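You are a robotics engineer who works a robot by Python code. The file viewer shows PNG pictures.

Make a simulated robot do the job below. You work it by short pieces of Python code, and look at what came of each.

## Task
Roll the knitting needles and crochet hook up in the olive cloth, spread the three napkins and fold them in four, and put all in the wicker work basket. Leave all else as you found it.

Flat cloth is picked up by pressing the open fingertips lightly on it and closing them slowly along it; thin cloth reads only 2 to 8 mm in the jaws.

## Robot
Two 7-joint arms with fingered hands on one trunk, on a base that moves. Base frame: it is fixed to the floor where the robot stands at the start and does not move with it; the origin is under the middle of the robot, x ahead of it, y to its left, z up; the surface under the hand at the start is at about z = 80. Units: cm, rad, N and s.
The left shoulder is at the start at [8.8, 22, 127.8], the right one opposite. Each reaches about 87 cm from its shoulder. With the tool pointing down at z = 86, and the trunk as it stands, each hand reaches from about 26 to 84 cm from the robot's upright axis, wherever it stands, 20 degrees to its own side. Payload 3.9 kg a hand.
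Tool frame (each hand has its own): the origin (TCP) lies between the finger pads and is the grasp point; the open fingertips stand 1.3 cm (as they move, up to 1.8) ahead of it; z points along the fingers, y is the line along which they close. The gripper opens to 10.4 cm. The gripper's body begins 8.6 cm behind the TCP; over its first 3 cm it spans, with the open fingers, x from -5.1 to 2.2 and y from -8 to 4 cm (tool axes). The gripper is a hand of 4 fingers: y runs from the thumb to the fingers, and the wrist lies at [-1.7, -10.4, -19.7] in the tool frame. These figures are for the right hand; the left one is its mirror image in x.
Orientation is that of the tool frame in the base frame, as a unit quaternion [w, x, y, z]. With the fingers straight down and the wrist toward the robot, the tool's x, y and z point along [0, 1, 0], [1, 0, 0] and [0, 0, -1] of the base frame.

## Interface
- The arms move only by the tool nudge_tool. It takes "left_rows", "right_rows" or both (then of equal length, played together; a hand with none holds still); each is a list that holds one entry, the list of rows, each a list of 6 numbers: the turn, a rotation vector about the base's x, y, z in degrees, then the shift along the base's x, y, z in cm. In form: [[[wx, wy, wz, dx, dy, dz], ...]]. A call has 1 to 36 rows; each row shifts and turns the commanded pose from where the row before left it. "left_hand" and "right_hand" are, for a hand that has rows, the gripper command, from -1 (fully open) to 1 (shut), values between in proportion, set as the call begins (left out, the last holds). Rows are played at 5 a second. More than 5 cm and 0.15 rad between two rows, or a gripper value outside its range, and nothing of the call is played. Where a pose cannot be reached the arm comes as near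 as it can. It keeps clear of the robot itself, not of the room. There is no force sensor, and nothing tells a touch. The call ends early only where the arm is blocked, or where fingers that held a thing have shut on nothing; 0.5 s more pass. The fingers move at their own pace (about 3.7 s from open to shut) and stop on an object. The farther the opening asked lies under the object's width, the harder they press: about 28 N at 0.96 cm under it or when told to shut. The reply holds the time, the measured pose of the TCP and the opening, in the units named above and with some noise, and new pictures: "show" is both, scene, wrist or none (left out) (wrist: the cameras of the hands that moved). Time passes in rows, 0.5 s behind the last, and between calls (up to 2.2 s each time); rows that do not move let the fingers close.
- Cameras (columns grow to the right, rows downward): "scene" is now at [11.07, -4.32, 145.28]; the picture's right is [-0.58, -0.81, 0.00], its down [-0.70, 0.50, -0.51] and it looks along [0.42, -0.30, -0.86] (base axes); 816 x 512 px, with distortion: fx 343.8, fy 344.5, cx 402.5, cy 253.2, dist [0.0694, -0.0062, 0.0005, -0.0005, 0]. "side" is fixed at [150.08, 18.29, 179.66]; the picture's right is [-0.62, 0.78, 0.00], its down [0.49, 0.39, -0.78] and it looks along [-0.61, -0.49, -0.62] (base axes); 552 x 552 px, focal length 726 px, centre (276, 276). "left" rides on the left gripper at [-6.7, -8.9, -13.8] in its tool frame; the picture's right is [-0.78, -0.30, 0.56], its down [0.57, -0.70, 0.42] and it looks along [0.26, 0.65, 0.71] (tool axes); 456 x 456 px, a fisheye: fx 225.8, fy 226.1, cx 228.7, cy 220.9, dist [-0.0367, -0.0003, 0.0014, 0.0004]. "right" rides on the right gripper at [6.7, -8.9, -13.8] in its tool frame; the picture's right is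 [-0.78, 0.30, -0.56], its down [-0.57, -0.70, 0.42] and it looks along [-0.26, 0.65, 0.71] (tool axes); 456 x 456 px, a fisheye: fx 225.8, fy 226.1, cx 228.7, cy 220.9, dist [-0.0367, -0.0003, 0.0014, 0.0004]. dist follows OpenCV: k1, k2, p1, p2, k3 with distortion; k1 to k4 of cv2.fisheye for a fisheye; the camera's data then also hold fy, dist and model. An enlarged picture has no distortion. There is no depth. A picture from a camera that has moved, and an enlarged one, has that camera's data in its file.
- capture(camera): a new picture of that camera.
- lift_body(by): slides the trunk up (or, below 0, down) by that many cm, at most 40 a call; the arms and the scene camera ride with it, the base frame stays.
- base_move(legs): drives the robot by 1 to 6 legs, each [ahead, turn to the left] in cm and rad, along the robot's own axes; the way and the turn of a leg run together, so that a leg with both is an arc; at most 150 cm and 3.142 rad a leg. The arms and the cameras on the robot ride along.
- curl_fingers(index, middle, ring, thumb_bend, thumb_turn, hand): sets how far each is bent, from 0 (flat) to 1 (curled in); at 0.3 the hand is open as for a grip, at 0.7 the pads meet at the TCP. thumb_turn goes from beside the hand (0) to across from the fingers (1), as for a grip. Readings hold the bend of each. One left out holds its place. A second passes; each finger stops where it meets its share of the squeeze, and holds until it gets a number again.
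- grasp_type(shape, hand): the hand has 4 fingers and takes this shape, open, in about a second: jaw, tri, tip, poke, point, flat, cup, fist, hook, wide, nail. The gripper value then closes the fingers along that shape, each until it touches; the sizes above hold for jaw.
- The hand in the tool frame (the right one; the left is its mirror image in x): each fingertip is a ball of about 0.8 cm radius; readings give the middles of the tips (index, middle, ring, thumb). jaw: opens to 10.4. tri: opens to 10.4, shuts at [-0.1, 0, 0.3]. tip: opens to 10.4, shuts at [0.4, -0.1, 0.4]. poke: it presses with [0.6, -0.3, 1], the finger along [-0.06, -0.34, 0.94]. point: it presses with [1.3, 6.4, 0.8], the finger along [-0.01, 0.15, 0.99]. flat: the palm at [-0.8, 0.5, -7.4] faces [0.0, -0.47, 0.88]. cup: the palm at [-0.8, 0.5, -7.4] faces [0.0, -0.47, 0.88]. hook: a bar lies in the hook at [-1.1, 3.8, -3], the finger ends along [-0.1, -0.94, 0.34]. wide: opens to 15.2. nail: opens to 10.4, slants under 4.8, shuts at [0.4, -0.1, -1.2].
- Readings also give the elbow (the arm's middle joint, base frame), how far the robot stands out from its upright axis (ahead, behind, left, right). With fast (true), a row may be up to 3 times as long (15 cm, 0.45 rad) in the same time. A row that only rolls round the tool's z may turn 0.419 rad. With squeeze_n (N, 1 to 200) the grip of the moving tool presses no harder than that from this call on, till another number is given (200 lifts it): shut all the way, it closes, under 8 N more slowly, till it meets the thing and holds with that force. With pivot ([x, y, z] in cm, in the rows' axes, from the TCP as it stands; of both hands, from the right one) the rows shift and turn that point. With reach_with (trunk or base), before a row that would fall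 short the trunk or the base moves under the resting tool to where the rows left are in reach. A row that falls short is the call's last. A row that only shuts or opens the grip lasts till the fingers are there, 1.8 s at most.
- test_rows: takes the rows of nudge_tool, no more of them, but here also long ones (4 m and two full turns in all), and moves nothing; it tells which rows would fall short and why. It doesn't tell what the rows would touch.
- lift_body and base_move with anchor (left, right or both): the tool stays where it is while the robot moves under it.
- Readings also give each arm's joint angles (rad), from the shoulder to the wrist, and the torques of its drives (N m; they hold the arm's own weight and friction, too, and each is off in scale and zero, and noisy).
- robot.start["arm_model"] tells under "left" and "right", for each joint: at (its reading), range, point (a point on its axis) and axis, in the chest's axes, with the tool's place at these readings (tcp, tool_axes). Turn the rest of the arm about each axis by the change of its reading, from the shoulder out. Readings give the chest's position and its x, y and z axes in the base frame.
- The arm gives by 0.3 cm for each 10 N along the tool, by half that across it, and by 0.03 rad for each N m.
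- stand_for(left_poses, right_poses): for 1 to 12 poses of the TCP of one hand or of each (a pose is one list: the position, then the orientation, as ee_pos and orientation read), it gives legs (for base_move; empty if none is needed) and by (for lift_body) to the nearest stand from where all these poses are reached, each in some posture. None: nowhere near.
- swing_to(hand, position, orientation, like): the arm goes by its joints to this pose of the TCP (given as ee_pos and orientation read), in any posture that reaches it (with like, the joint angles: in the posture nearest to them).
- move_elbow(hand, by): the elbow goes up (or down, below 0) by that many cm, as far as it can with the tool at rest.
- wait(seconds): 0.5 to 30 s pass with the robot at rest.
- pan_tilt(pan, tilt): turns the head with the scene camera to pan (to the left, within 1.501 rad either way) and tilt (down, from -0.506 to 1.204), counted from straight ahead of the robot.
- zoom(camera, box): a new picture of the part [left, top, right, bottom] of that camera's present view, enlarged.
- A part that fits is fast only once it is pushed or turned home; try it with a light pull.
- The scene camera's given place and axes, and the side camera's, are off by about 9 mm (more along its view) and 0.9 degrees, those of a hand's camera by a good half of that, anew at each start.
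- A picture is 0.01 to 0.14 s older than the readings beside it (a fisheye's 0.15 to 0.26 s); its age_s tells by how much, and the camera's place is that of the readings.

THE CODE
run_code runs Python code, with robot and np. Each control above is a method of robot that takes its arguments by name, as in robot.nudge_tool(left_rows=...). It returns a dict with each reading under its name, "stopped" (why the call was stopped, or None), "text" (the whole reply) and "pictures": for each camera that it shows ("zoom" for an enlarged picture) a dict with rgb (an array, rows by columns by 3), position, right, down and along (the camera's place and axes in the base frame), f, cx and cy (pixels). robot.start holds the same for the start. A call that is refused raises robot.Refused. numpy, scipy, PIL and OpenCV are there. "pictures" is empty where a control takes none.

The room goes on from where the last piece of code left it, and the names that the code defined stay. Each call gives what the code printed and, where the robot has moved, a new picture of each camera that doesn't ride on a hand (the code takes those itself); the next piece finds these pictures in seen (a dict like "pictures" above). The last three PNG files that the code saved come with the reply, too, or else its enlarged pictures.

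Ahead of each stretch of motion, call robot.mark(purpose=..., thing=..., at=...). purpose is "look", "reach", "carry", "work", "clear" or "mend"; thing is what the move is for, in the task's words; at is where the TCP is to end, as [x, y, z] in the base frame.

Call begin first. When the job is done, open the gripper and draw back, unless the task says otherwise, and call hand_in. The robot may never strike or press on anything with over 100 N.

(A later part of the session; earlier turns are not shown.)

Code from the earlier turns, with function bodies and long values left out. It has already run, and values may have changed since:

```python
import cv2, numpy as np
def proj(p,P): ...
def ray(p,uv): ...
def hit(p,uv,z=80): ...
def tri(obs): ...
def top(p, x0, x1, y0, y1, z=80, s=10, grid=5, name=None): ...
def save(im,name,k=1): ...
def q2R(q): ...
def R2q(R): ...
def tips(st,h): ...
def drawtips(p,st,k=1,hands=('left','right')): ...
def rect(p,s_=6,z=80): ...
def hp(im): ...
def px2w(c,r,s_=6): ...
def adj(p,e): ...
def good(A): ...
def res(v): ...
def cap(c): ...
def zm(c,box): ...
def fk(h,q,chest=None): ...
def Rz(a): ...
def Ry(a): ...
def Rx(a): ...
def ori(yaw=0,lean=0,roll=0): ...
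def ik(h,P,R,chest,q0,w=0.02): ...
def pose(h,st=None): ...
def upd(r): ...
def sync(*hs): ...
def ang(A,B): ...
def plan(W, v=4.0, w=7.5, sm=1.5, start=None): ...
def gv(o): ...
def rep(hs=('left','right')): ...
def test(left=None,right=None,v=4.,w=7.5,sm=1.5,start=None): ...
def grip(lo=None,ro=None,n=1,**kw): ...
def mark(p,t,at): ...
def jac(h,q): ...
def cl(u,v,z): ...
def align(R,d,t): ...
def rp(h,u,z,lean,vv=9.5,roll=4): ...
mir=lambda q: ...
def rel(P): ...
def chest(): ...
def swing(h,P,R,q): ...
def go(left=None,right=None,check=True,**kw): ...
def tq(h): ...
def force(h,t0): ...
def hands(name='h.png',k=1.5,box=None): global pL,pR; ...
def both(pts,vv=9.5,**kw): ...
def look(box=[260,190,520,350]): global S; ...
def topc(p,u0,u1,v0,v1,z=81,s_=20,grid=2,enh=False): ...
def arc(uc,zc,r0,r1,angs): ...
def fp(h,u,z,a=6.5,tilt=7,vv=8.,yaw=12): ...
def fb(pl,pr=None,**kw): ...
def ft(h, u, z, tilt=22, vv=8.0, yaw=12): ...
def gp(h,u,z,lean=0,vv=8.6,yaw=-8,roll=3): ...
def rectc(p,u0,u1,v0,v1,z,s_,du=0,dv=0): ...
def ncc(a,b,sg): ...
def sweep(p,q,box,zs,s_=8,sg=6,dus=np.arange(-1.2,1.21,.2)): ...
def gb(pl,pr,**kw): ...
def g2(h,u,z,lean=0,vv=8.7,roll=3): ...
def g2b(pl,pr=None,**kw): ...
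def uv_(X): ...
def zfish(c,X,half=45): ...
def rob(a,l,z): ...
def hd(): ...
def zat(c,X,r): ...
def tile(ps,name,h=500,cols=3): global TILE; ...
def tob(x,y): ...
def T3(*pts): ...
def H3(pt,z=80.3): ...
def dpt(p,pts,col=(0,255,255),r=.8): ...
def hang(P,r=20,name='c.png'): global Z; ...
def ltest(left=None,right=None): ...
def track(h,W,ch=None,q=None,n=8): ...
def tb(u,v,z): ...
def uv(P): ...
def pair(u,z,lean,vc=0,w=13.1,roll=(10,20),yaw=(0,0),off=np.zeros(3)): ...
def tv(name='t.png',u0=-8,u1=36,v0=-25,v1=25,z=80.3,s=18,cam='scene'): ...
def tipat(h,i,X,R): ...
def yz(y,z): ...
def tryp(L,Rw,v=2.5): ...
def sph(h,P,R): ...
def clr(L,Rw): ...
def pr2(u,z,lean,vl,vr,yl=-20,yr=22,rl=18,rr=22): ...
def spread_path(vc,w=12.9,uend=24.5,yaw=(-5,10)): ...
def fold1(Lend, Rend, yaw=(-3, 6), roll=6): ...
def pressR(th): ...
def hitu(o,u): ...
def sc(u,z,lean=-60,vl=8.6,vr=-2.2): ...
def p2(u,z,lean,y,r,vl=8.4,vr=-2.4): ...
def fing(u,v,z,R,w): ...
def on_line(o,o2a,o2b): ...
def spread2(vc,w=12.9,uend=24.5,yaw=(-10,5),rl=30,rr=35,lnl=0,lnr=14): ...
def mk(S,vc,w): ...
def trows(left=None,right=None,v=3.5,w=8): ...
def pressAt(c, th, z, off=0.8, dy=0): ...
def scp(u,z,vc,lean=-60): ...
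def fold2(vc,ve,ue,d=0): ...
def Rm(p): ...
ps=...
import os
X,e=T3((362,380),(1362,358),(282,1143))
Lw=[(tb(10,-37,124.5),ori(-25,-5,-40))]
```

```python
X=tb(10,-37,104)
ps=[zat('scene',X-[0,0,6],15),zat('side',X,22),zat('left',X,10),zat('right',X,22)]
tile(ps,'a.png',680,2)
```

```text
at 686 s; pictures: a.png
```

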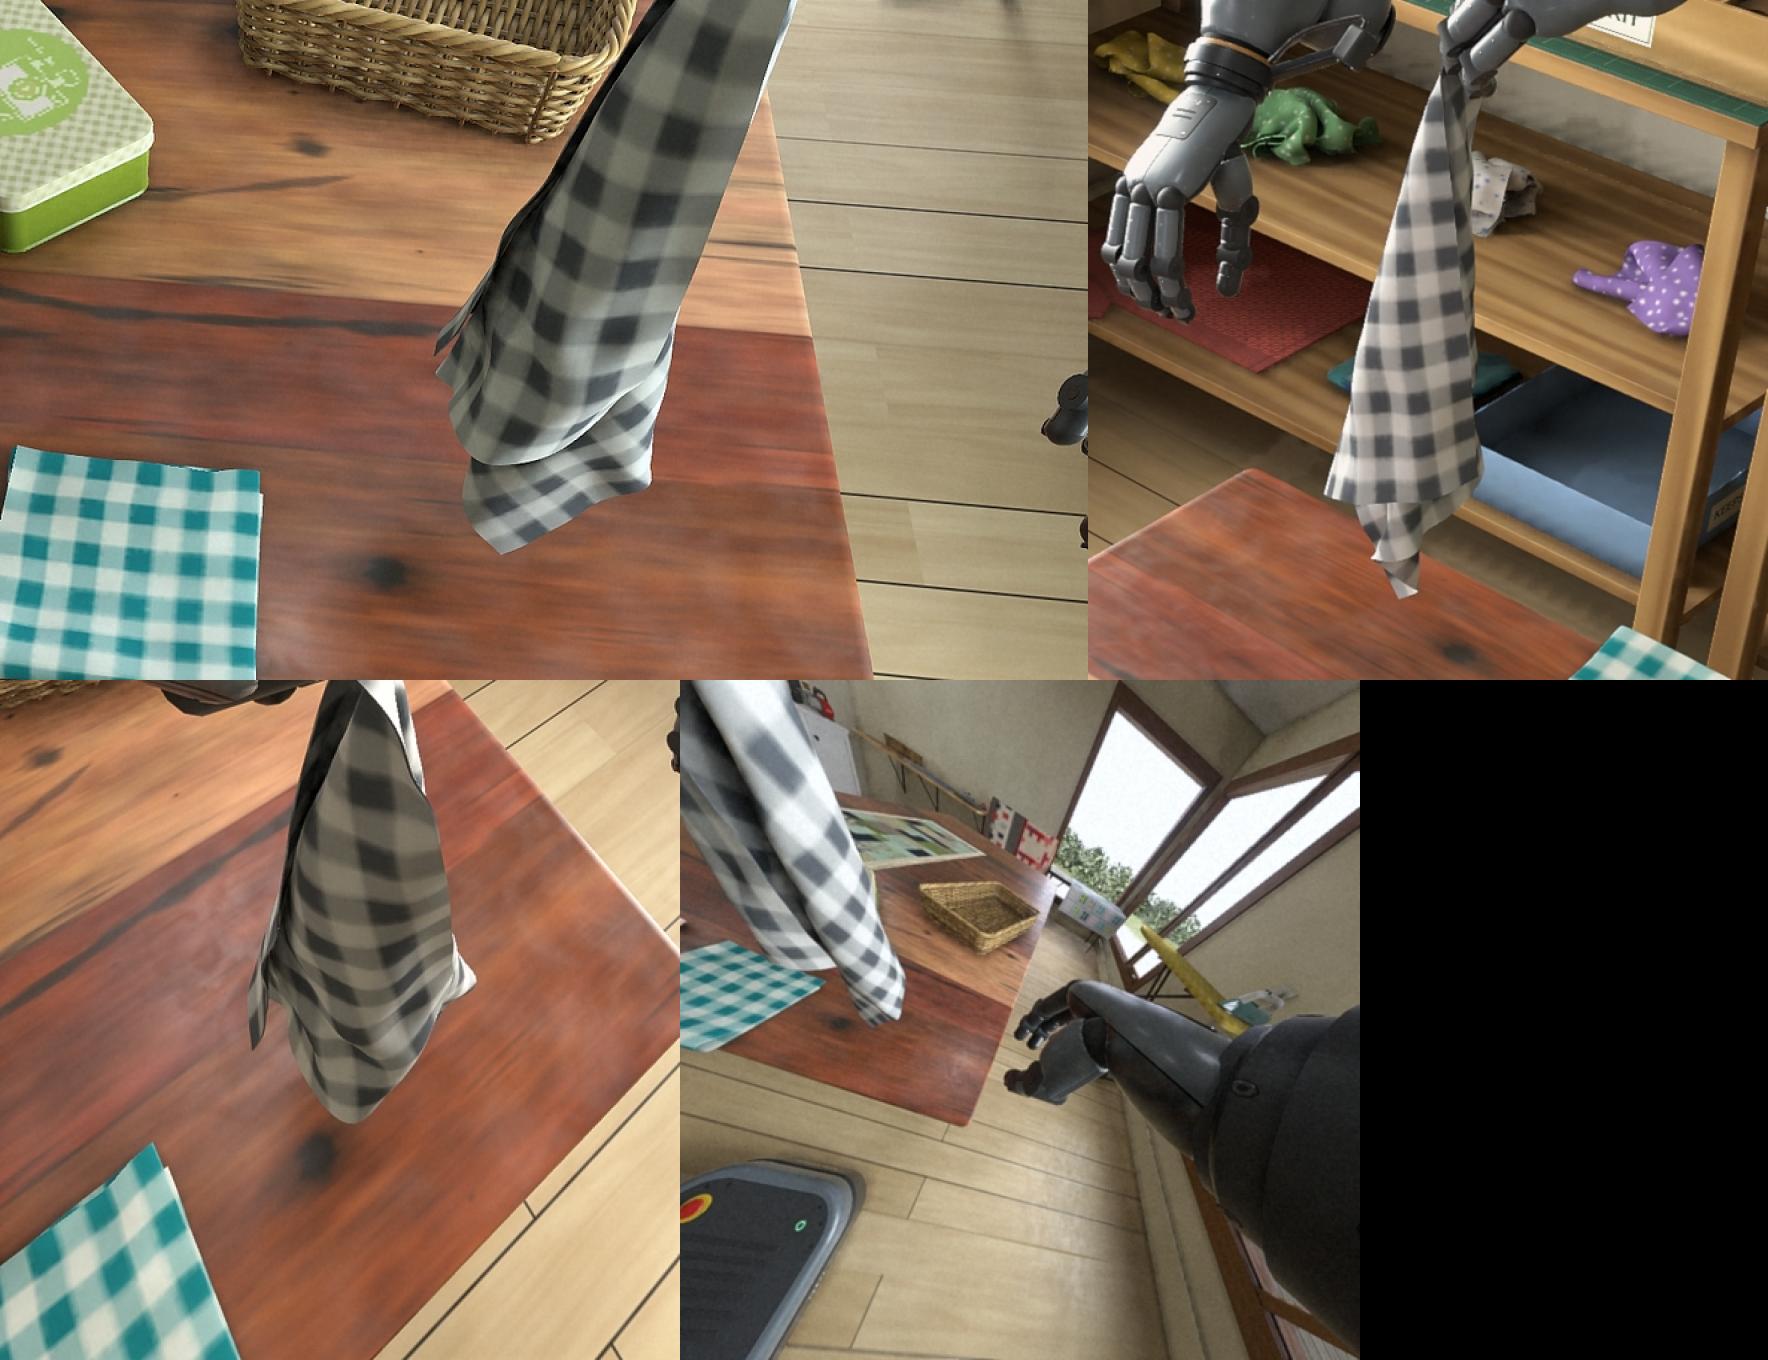

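```python
Lw=[(tb(8,-36,123),ori(-55,0,-15)),(tb(6,-36,122.5),ori(-90,0,12)),(tb(4,-36,122),ori(-125,0,35))]
print(trows(left=Lw));track('left',Lw)
Lw2=Lw+[(tb(4,-36,122),ori(-150,0,40))];print(trows(left=Lw2));track('left',Lw2)
```

```text
every row is in reach

[ 1.25  0.26 -0.62  1.71  1.12 -1.56  0.61] 0.0
[ 1.31  0.31 -0.71  1.8   1.18 -1.52 -0.01] 0.0
[ 1.16  0.4  -0.68  2.    1.26 -1.34 -0.69] 0.0
every row is in reach

[ 1.25  0.26 -0.62  1.71  1.12 -1.56  0.61] 0.0
[ 1.31  0.31 -0.71  1.8   1.18 -1.52 -0.01] 0.0
[ 1.16  0.4  -0.68  2.    1.26 -1.34 -0.69] 0.0
[ 1.14  0.36 -0.57  1.85  1.6  -1.4  -1.25] 0.0
at 686 s; pictures: scene, side
```

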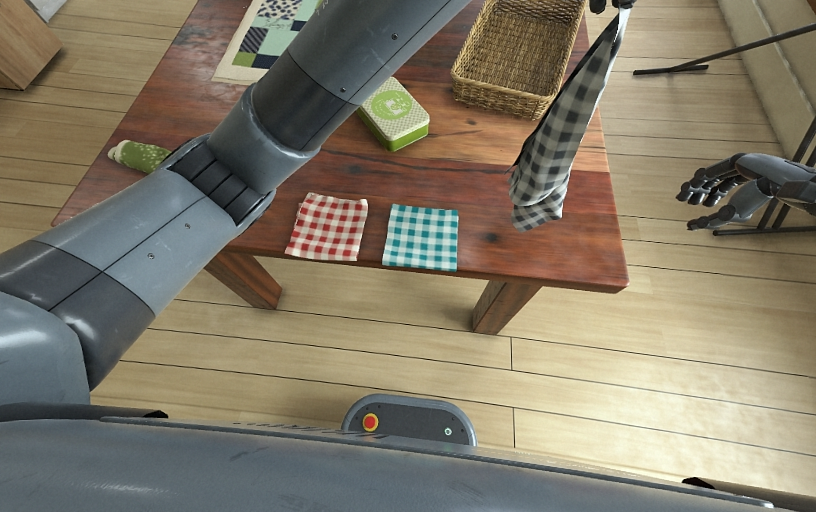

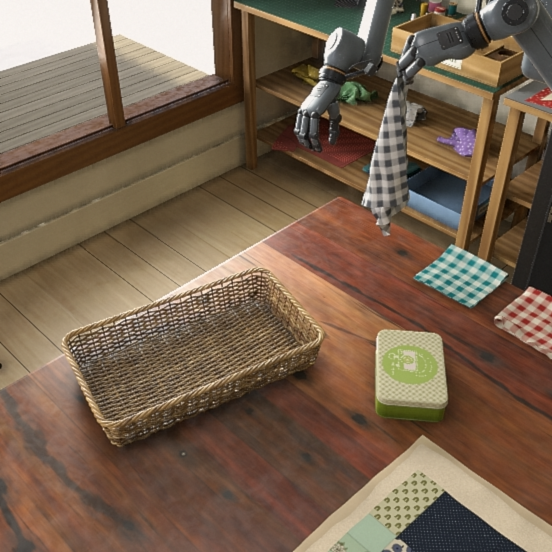

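```python
Lw=[(tb(8,-36,123),ori(-55,0,-15)),(tb(6,-36,122.5),ori(-92,0,12)),(tb(4,-36,122),ori(-135,0,35))]
mark('work','grey napkin',Lw[-1][0])
go(left=Lw,v=3,w=8,post=3)
```

```text
left [ 25.26 -44.26 121.91] err [ 0.12 -0.04 -0.09] 0.2 gap 0.0 lowtip 120.36 q [ 1.16  0.38 -0.63  1.93  1.42 -1.37 -0.91] elb [ 18.6   -1.6  119.01]
at 690 s; pictures: scene, side
```

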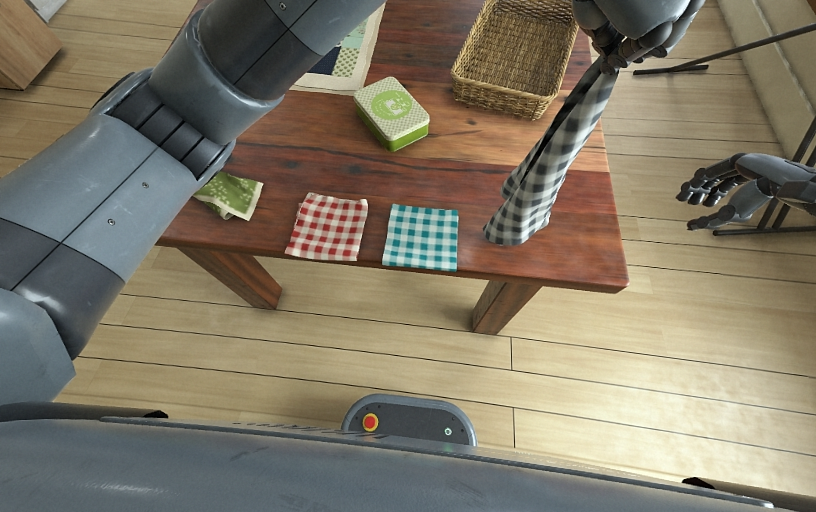

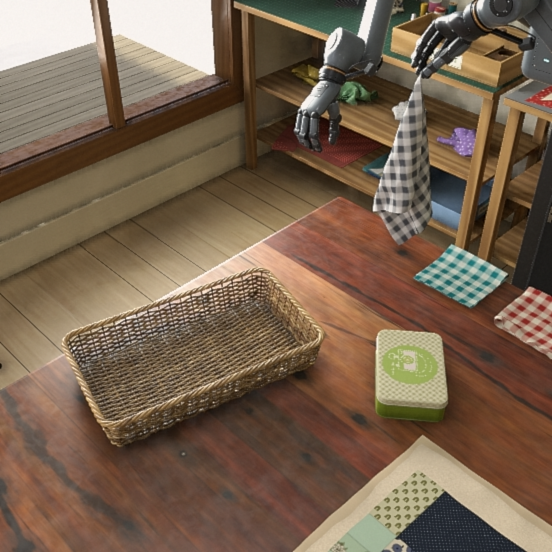

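```python
X=tb(4,-37,101)
ps=[zat('scene',X-[0,0,3],15),zat('side',X,22),zat('left',X,10),zat('right',X-[0,0,3],12)]
tile(ps,'a.png',680,2)
```

```text
at 691 s; pictures: a.png
```

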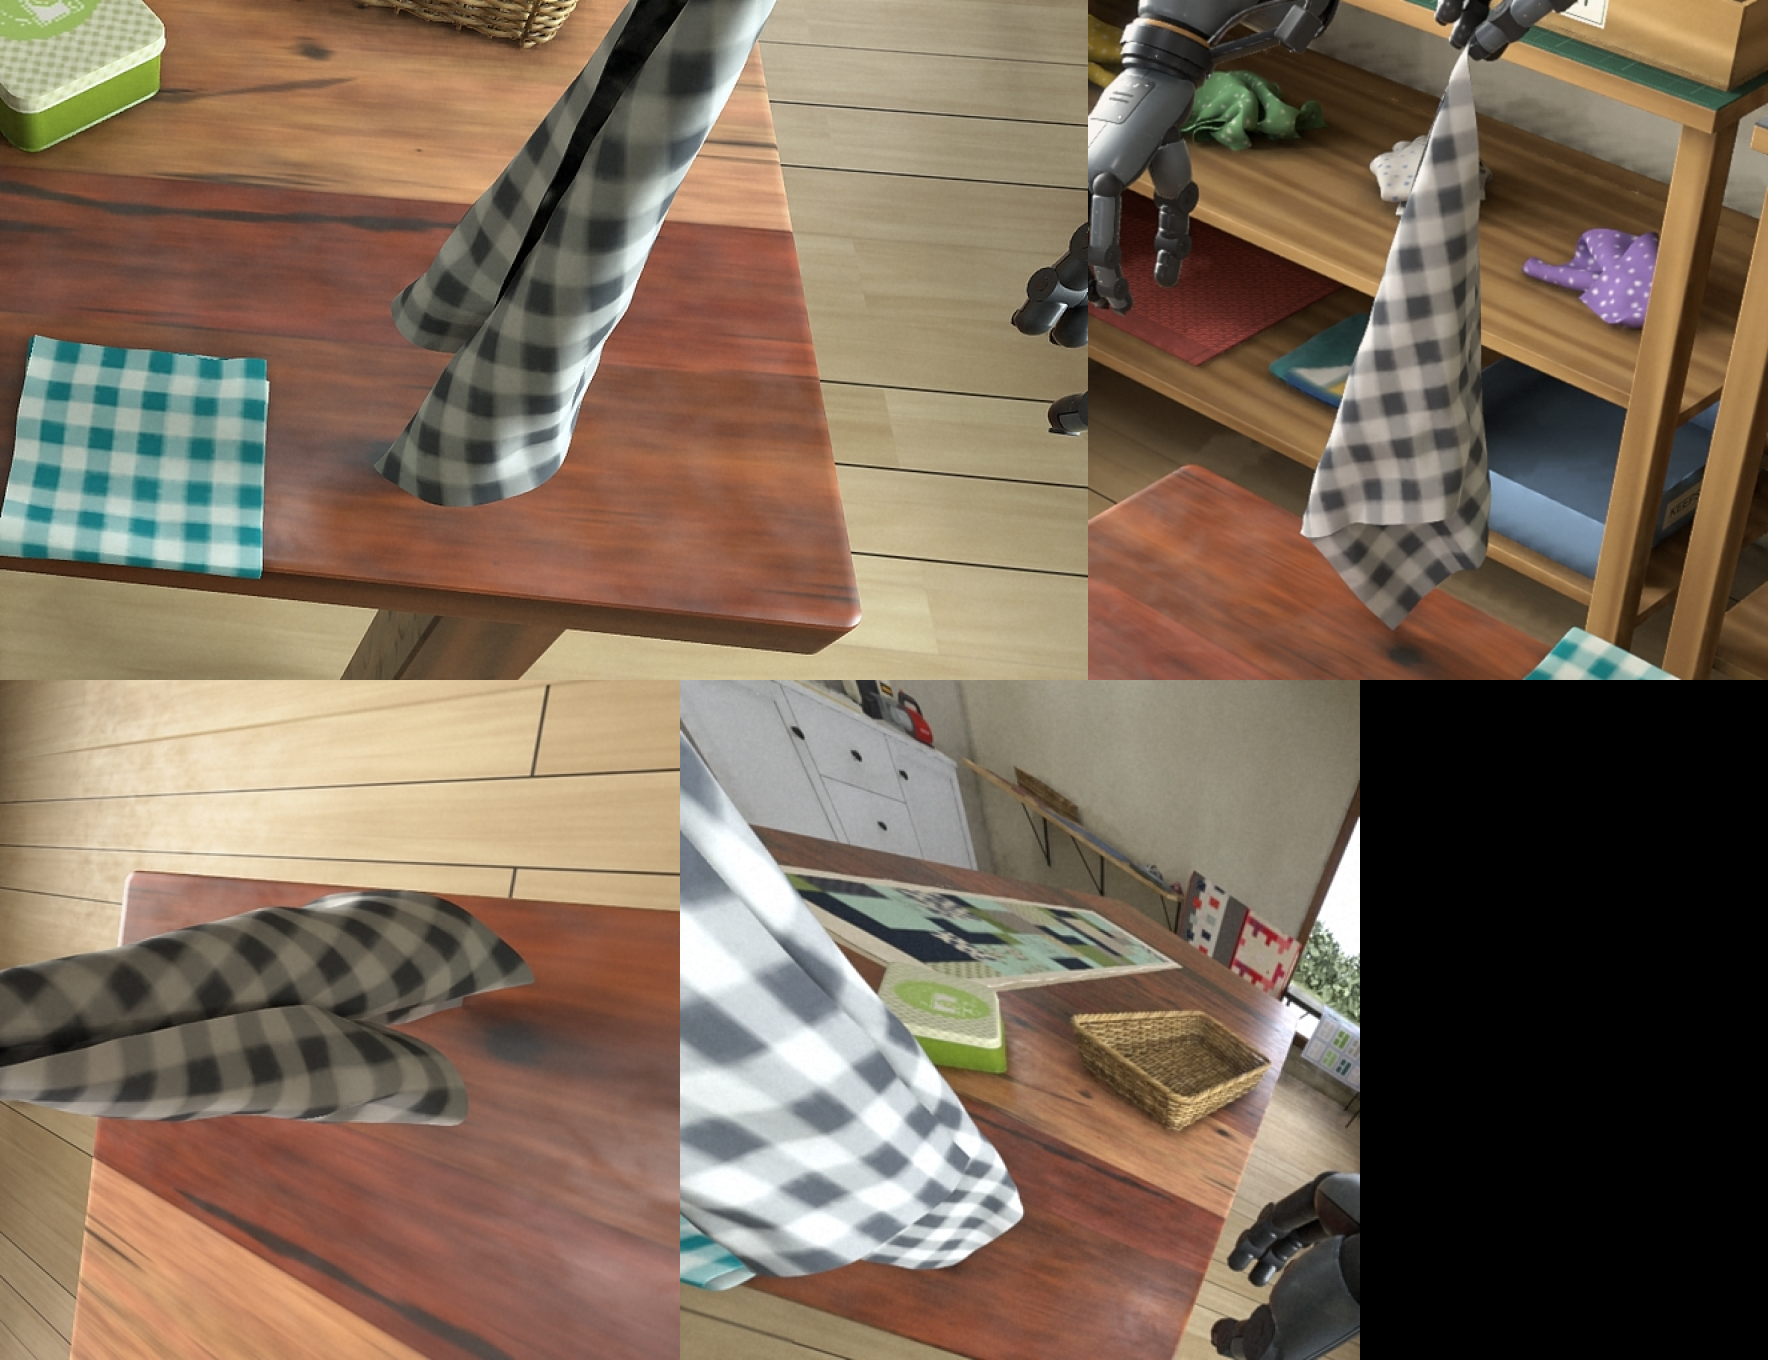

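```python
X=tb(6,-40,94)
ps=[zat('scene',X,8),zat('side',X,9),zat('left',X,7),zat('right',X,6)]
tile(ps,'a.png',680,2)
```

```text
at 691 s; pictures: a.png
```

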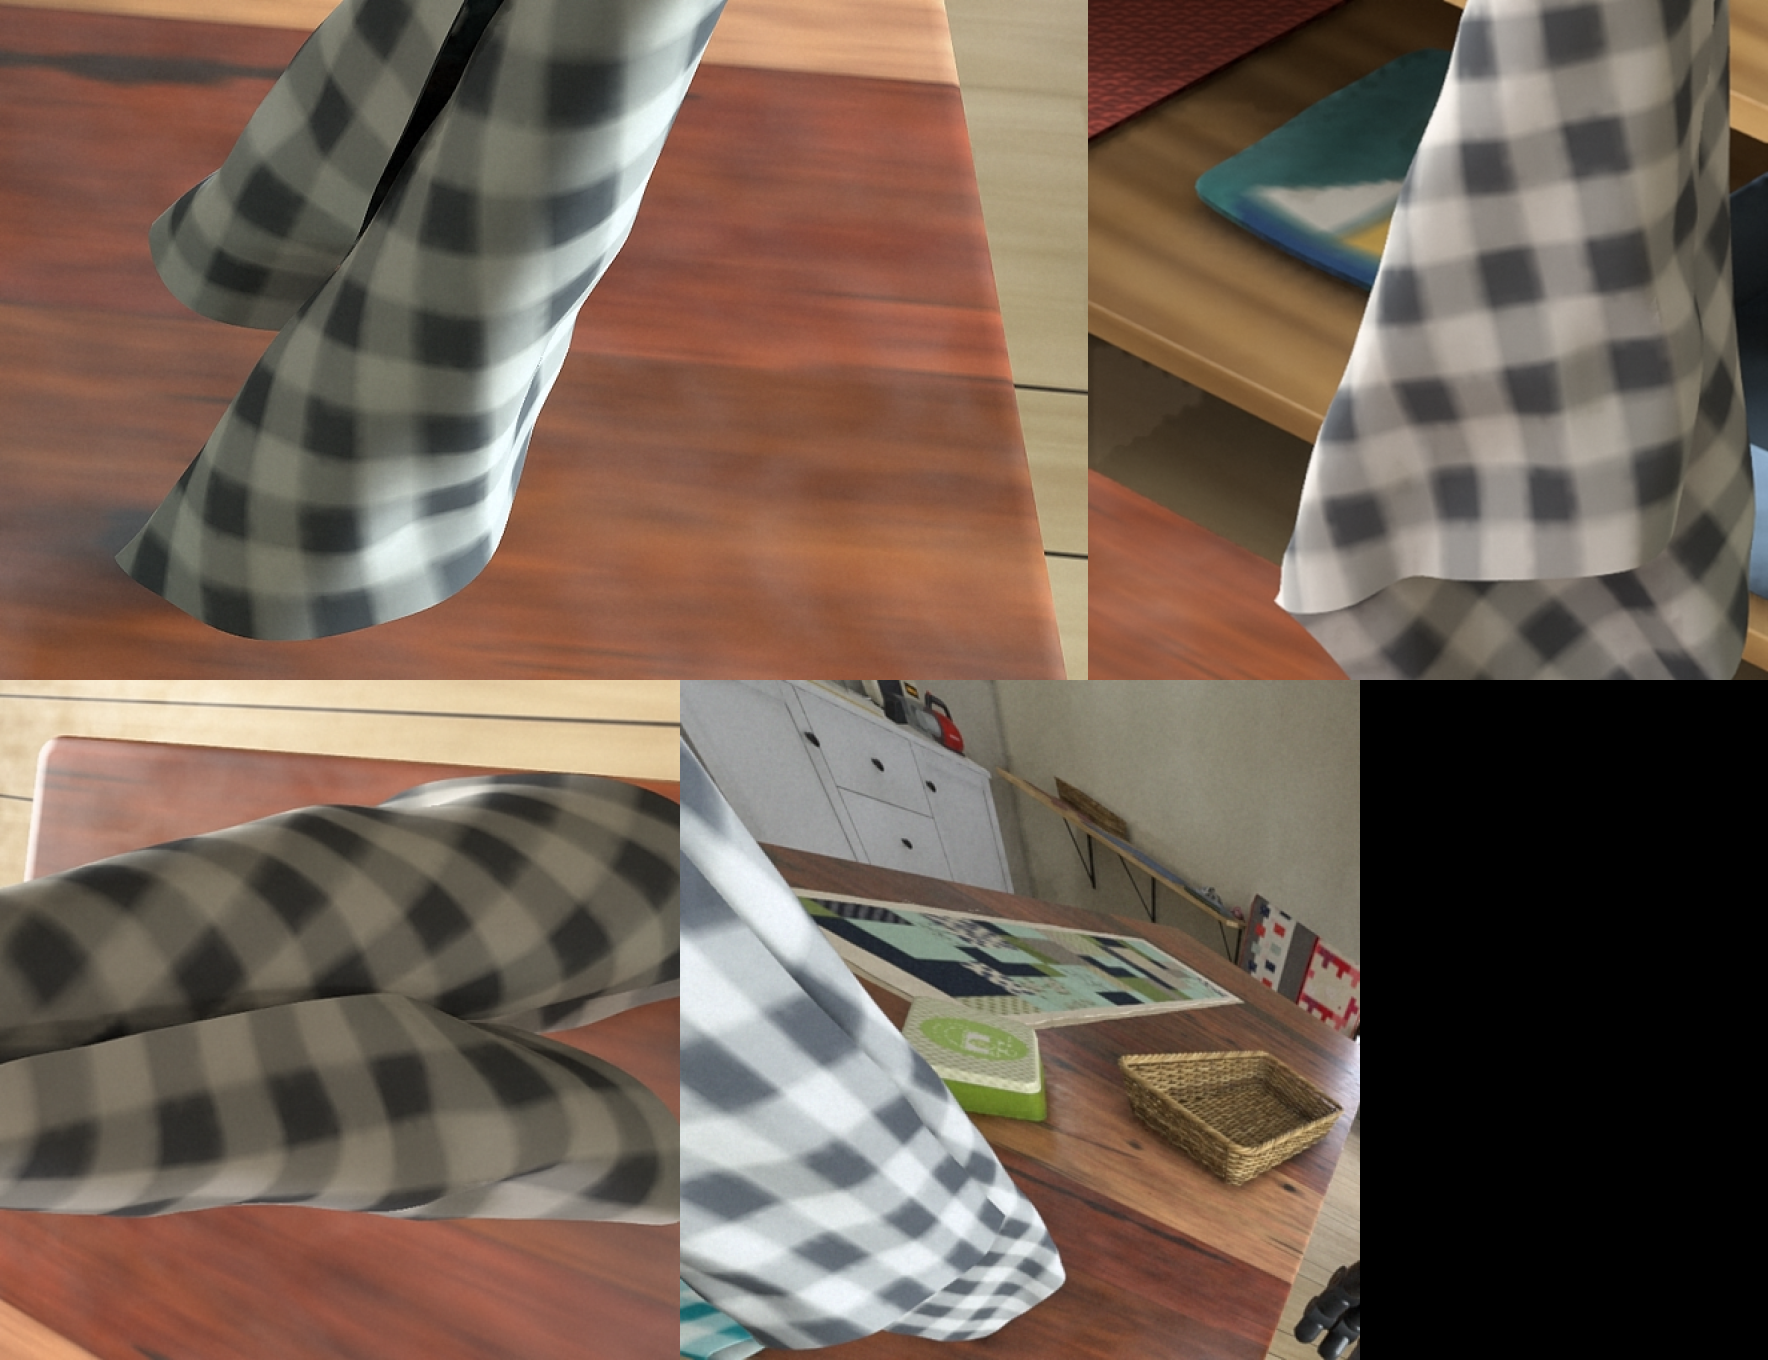

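```python
def hits(o,c,r):
    p,px=o;d=ray(p,px);m=p['position']-c;b=m@d;D=b*b-(m@m-r*r)
    return [np.round(uv(p['position']+(-b+s*np.sqrt(D))*d),1) for s in(-1,1)] if D>0 else None
G=pose('left')[0]
print('tip',hits(tob(1007,1217),G,27.5),uv(ps[3]['position']))
for px,r in[((940,1290),28),((870,1330),28.6),((780,1347),29.5)]:print(px,hits(tob(*px),G,r))
for px,r in[((490,560),29),((400,620),30),((280,640),31.5),((115,558),34),((150,232),29.5),((280,330),31)]:print('scene',px,hits(tob(*px),G,r))
print(T3((115,558),(1745,620)))
p=zat('right',tb(7,-40,95),4);q=zat('scene',tb(5,-39,95),5);s=zat('right',tb(4,-37,92),11)
tile([p,q,s],'a.png',680,2)
```

```text
tip [array([ -5.9, -61.2, 117.1]), array([  8.6, -41.7,  95.4])] [ -1.91 -55.84 111.13]
(940, 1290) [array([ -4.7, -62.4, 119.2]), array([  3.8, -42.4,  94.6])]
(870, 1330) [array([ -3.7, -63.5, 120.3]), array([  1.4, -41.5,  94. ])]
(780, 1347) [array([ -2.9, -64.6, 120.7]), array([ -0. , -39.1,  92.9])]
scene (490, 560) [array([-21.3, -24.5, 129.6]), array([  0.4, -38.3,  93.2])]
scene (400, 620) [array([-22. , -23.7, 129.9]), array([ -0.9, -36.4,  92.3])]
scene (280, 640) [array([-22.9, -22.7, 131.1]), array([ -1. , -34.1,  90.9])]
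scene (115, 558) [array([-24. , -21.1, 133.8]), array([  2.4, -30.7,  88.4])]
scene (150, 232) [array([-20.1, -21.9, 131.1]), array([  8.9, -30.5,  93.3])]
scene (280, 330) [array([-21.6, -22.4, 132.4]), array([  7.8, -34.3,  91.2])]
(array([ 24.47, -39.24,  87.96]), [0.36, 0.36])
at 691 s; pictures: a.png
```

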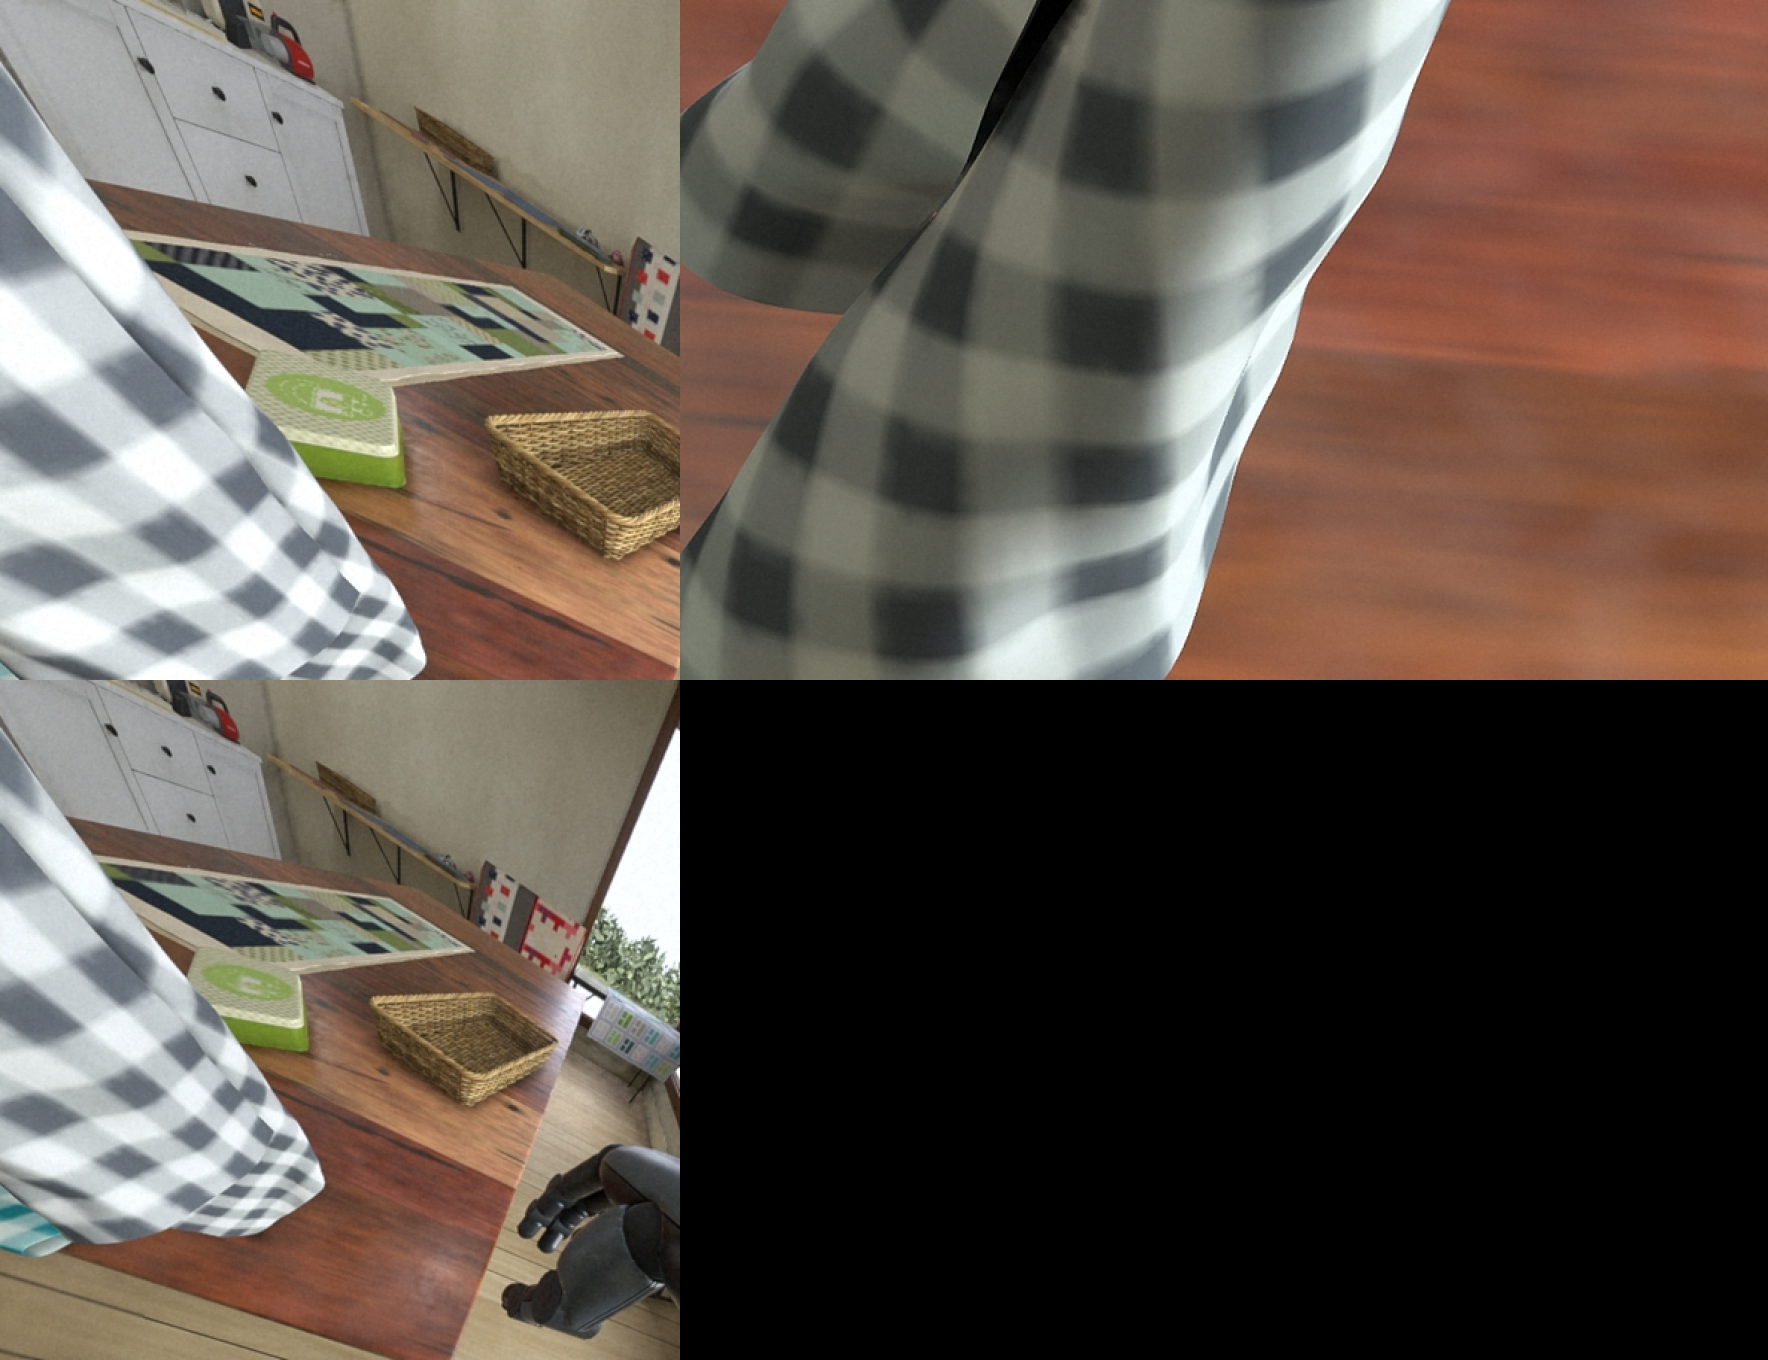

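```python
for P,R in[(tb(1,-35,124),ori(-190,0,35)),(tb(0,-35,124),ori(-190,-15,40)),(tb(0,-35,124),ori(-180,-10,40))]:
    print(trows(left=[(P,R)]));track('left',[(P,R)])
Rt=[(tb(2,-57,96),ori(-15,-5,45)),(tb(-2,-50,93),ori(-12,0,90)),(tb(-4,-43,91),ori(-6,0,122)),(tb(-4,-38,97),ori(-6,0,125))]
print(trows(right=Rt));track('right',Rt)
Rt=[(tb(2,-57,96),ori(-35,-5,45)),(tb(-2,-50,93),ori(-30,0,95)),(tb(-4,-43,91),ori(-12,0,122)),(tb(-4,-38,97),ori(-6,0,125))]
print(trows(right=Rt));track('right',Rt)
```

```text
every row is in reach

[ 1.35  0.18 -0.47  1.4   1.99 -1.92 -1.77] 0.0
every row is in reach

[ 1.28  0.13 -0.38  1.31  2.11 -1.92 -1.71] 0.0
every row is in reach

[ 1.2   0.21 -0.41  1.54  2.01 -1.76 -1.6 ] 0.0
every row is in reach
r
[ 1.5   1.94 -2.47  2.07  1.01  0.45  1.2 ] 0.0
[ 1.05  1.38 -2.42  1.75  1.2   1.4   1.48] 0.0
[ 0.77  0.96 -2.24  1.46  1.25  1.82  1.7 ] 0.0
[ 0.89  1.06 -2.23  1.78  1.24  1.72  1.58] 0.0
right hand would fall short: row 3, 4, 5, 6, 7, 8, 9, 10, 11, 12, 13, 14 (row 3: the arm can't take that pose from this posture; short by 0.8 cm and 0.122 rad; another posture of the arm reaches the last pose; with reach_with the robot looks for a place from w
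[ 1.67  2.15 -2.55  2.16 -0.66 -0.17  2.98] 4.68
[ 0.94  1.38 -2.32  1.91  1.49  1.47  1.29] 0.0
[ 0.75  0.97 -2.22  1.52  1.31  1.82  1.62] 0.0
[ 0.9   1.05 -2.24  1.78  1.24  1.73  1.58] 0.0
at 691 s; pictures: scene, side
```

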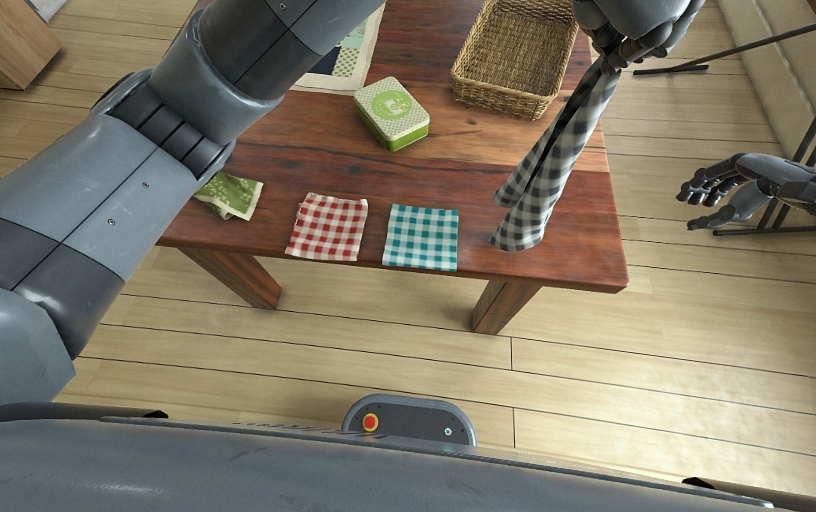

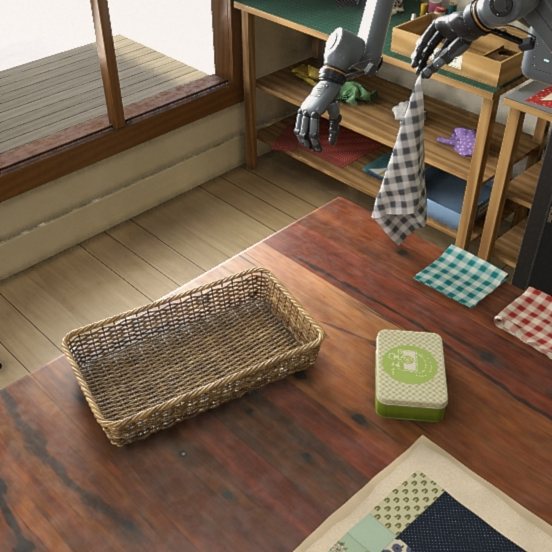

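```python
Lw=[(tb(2,-35.5,123.5),ori(-160,-5,38)),(tb(0,-35,125),ori(-183,-8,38)),None]
Rt=[(tb(2,-57,96),ori(-15,-5,45)),(tb(-2,-52,93.5),ori(-12,0,90)),(tb(-4,-46,92.5),ori(-8,0,118))]
mark('reach','grey napkin second corner',Rt[-1][0])
go(left=Lw,right=Rt,v=3,w=8,post=2)
```

```text
left [ 21.35 -42.8  124.9 ] err [ 0.07 -0.03 -0.1 ] 0.2 gap 0.0 lowtip 123.36 q [ 1.3   0.26 -0.48  1.47  2.09 -1.77 -1.65] elb [ 19.22  -6.11 122.4 ]
right [ 16.   -53.31  92.46] err [-0.04 -0.07 -0.04] 0.4 gap 3.27 lowtip 88.81 q [ 0.65  1.14 -2.03  1.52  1.11  1.69  1.73] elb [ -5.01 -71.01 115.81]
at 696 s; pictures: scene, side
```

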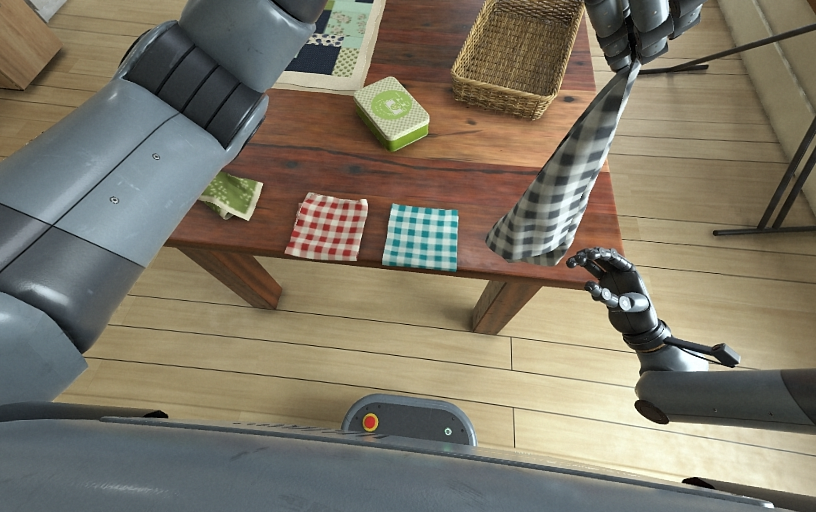

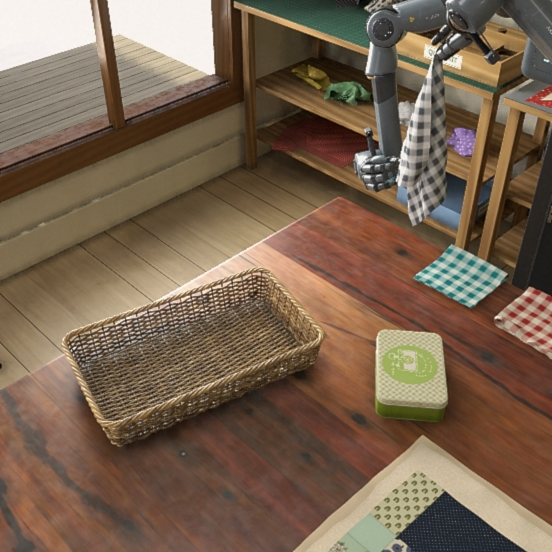

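```python
X=tb(-1,-37,98)
ps=[zat('scene',X,9),zat('side',X,12),zat('left',X,8),zat('right',X,8)]
tile(ps,'a.png',680,2)
```

```text
at 696 s; pictures: a.png
```

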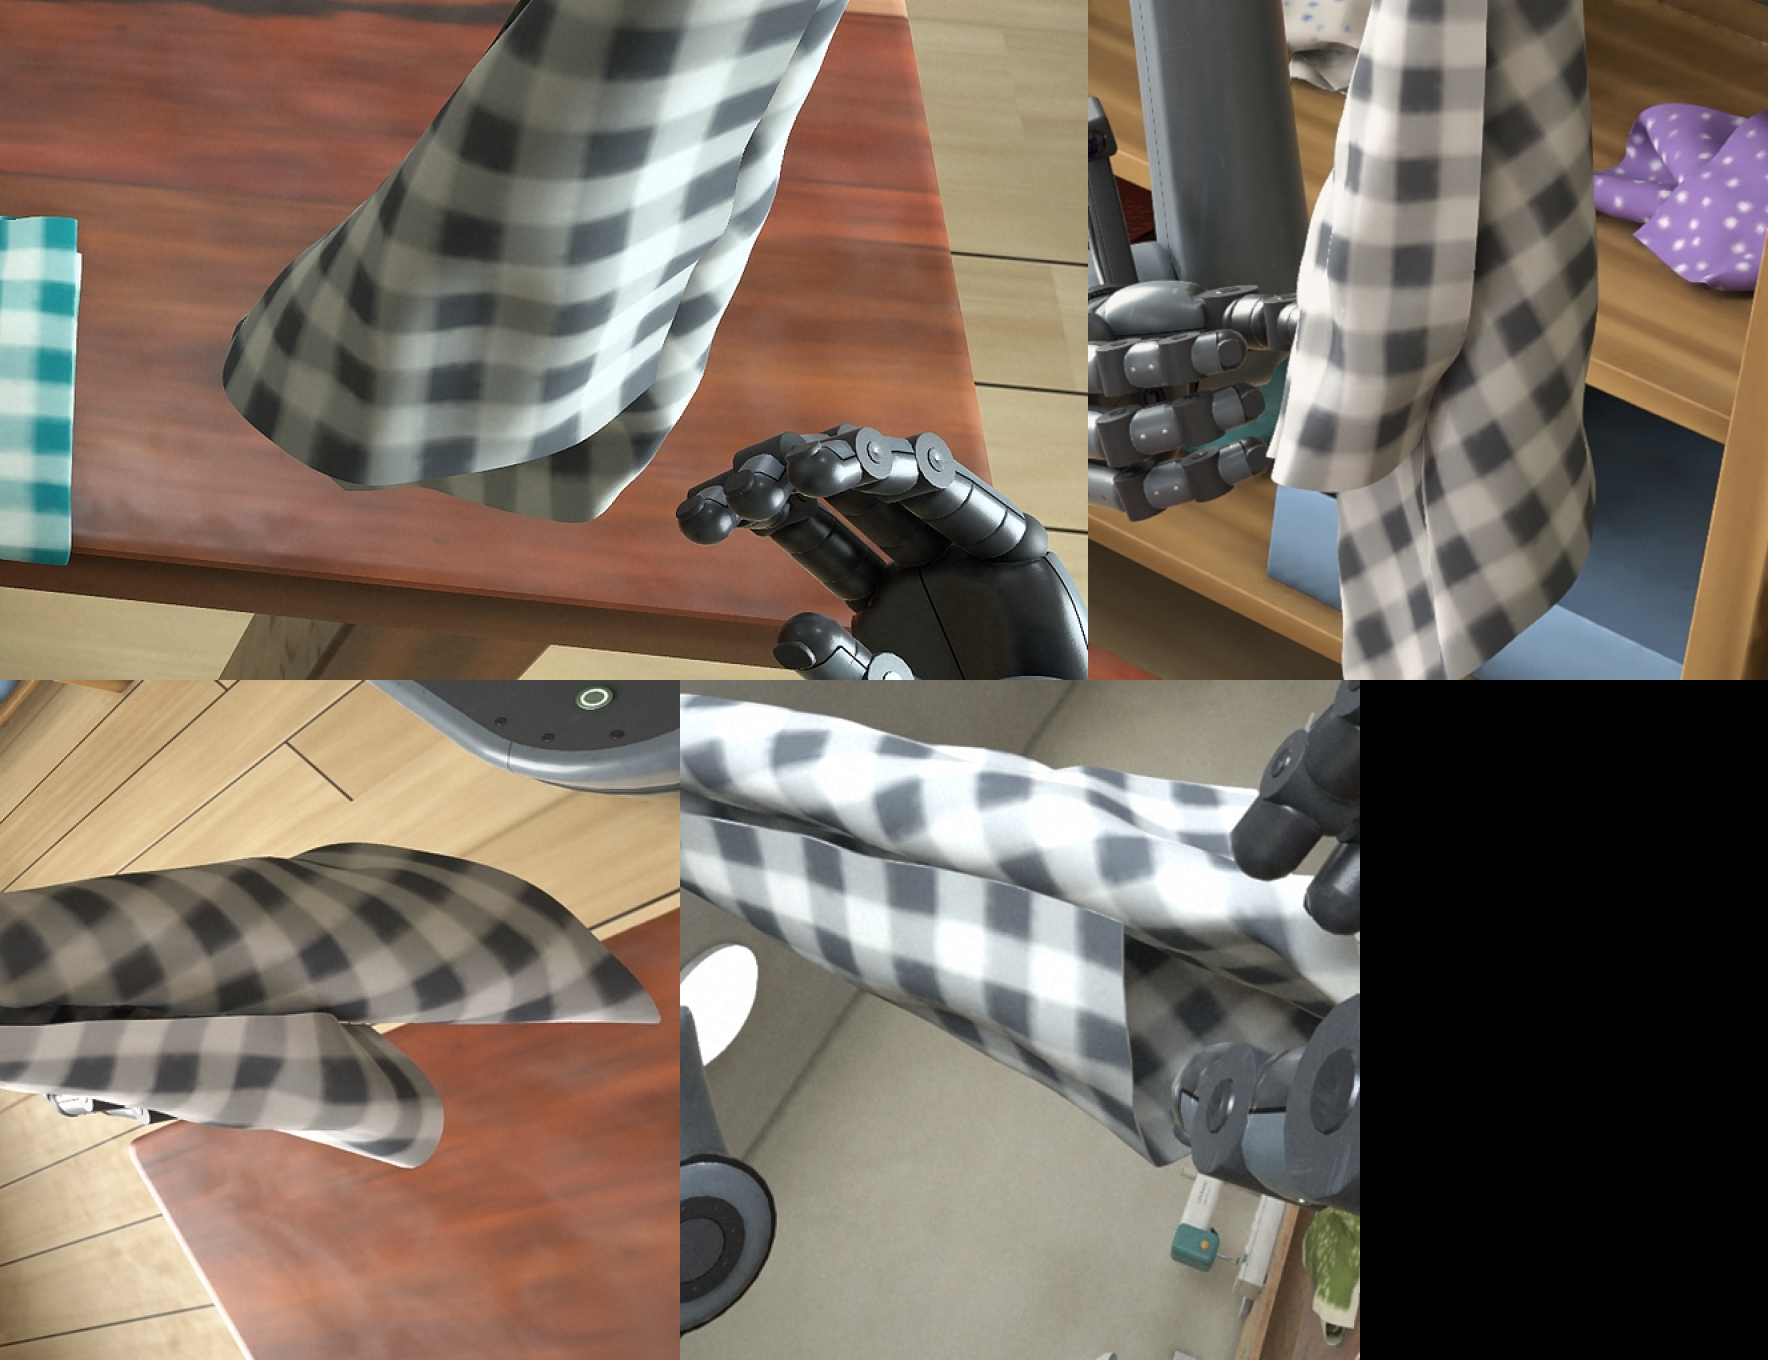

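```python
ps=[zat('scene',X,7),zat('right',X,7),zat('side',X,10)]
tile(ps,'a.png',700,2)
```

```text
at 696 s; pictures: a.png
```

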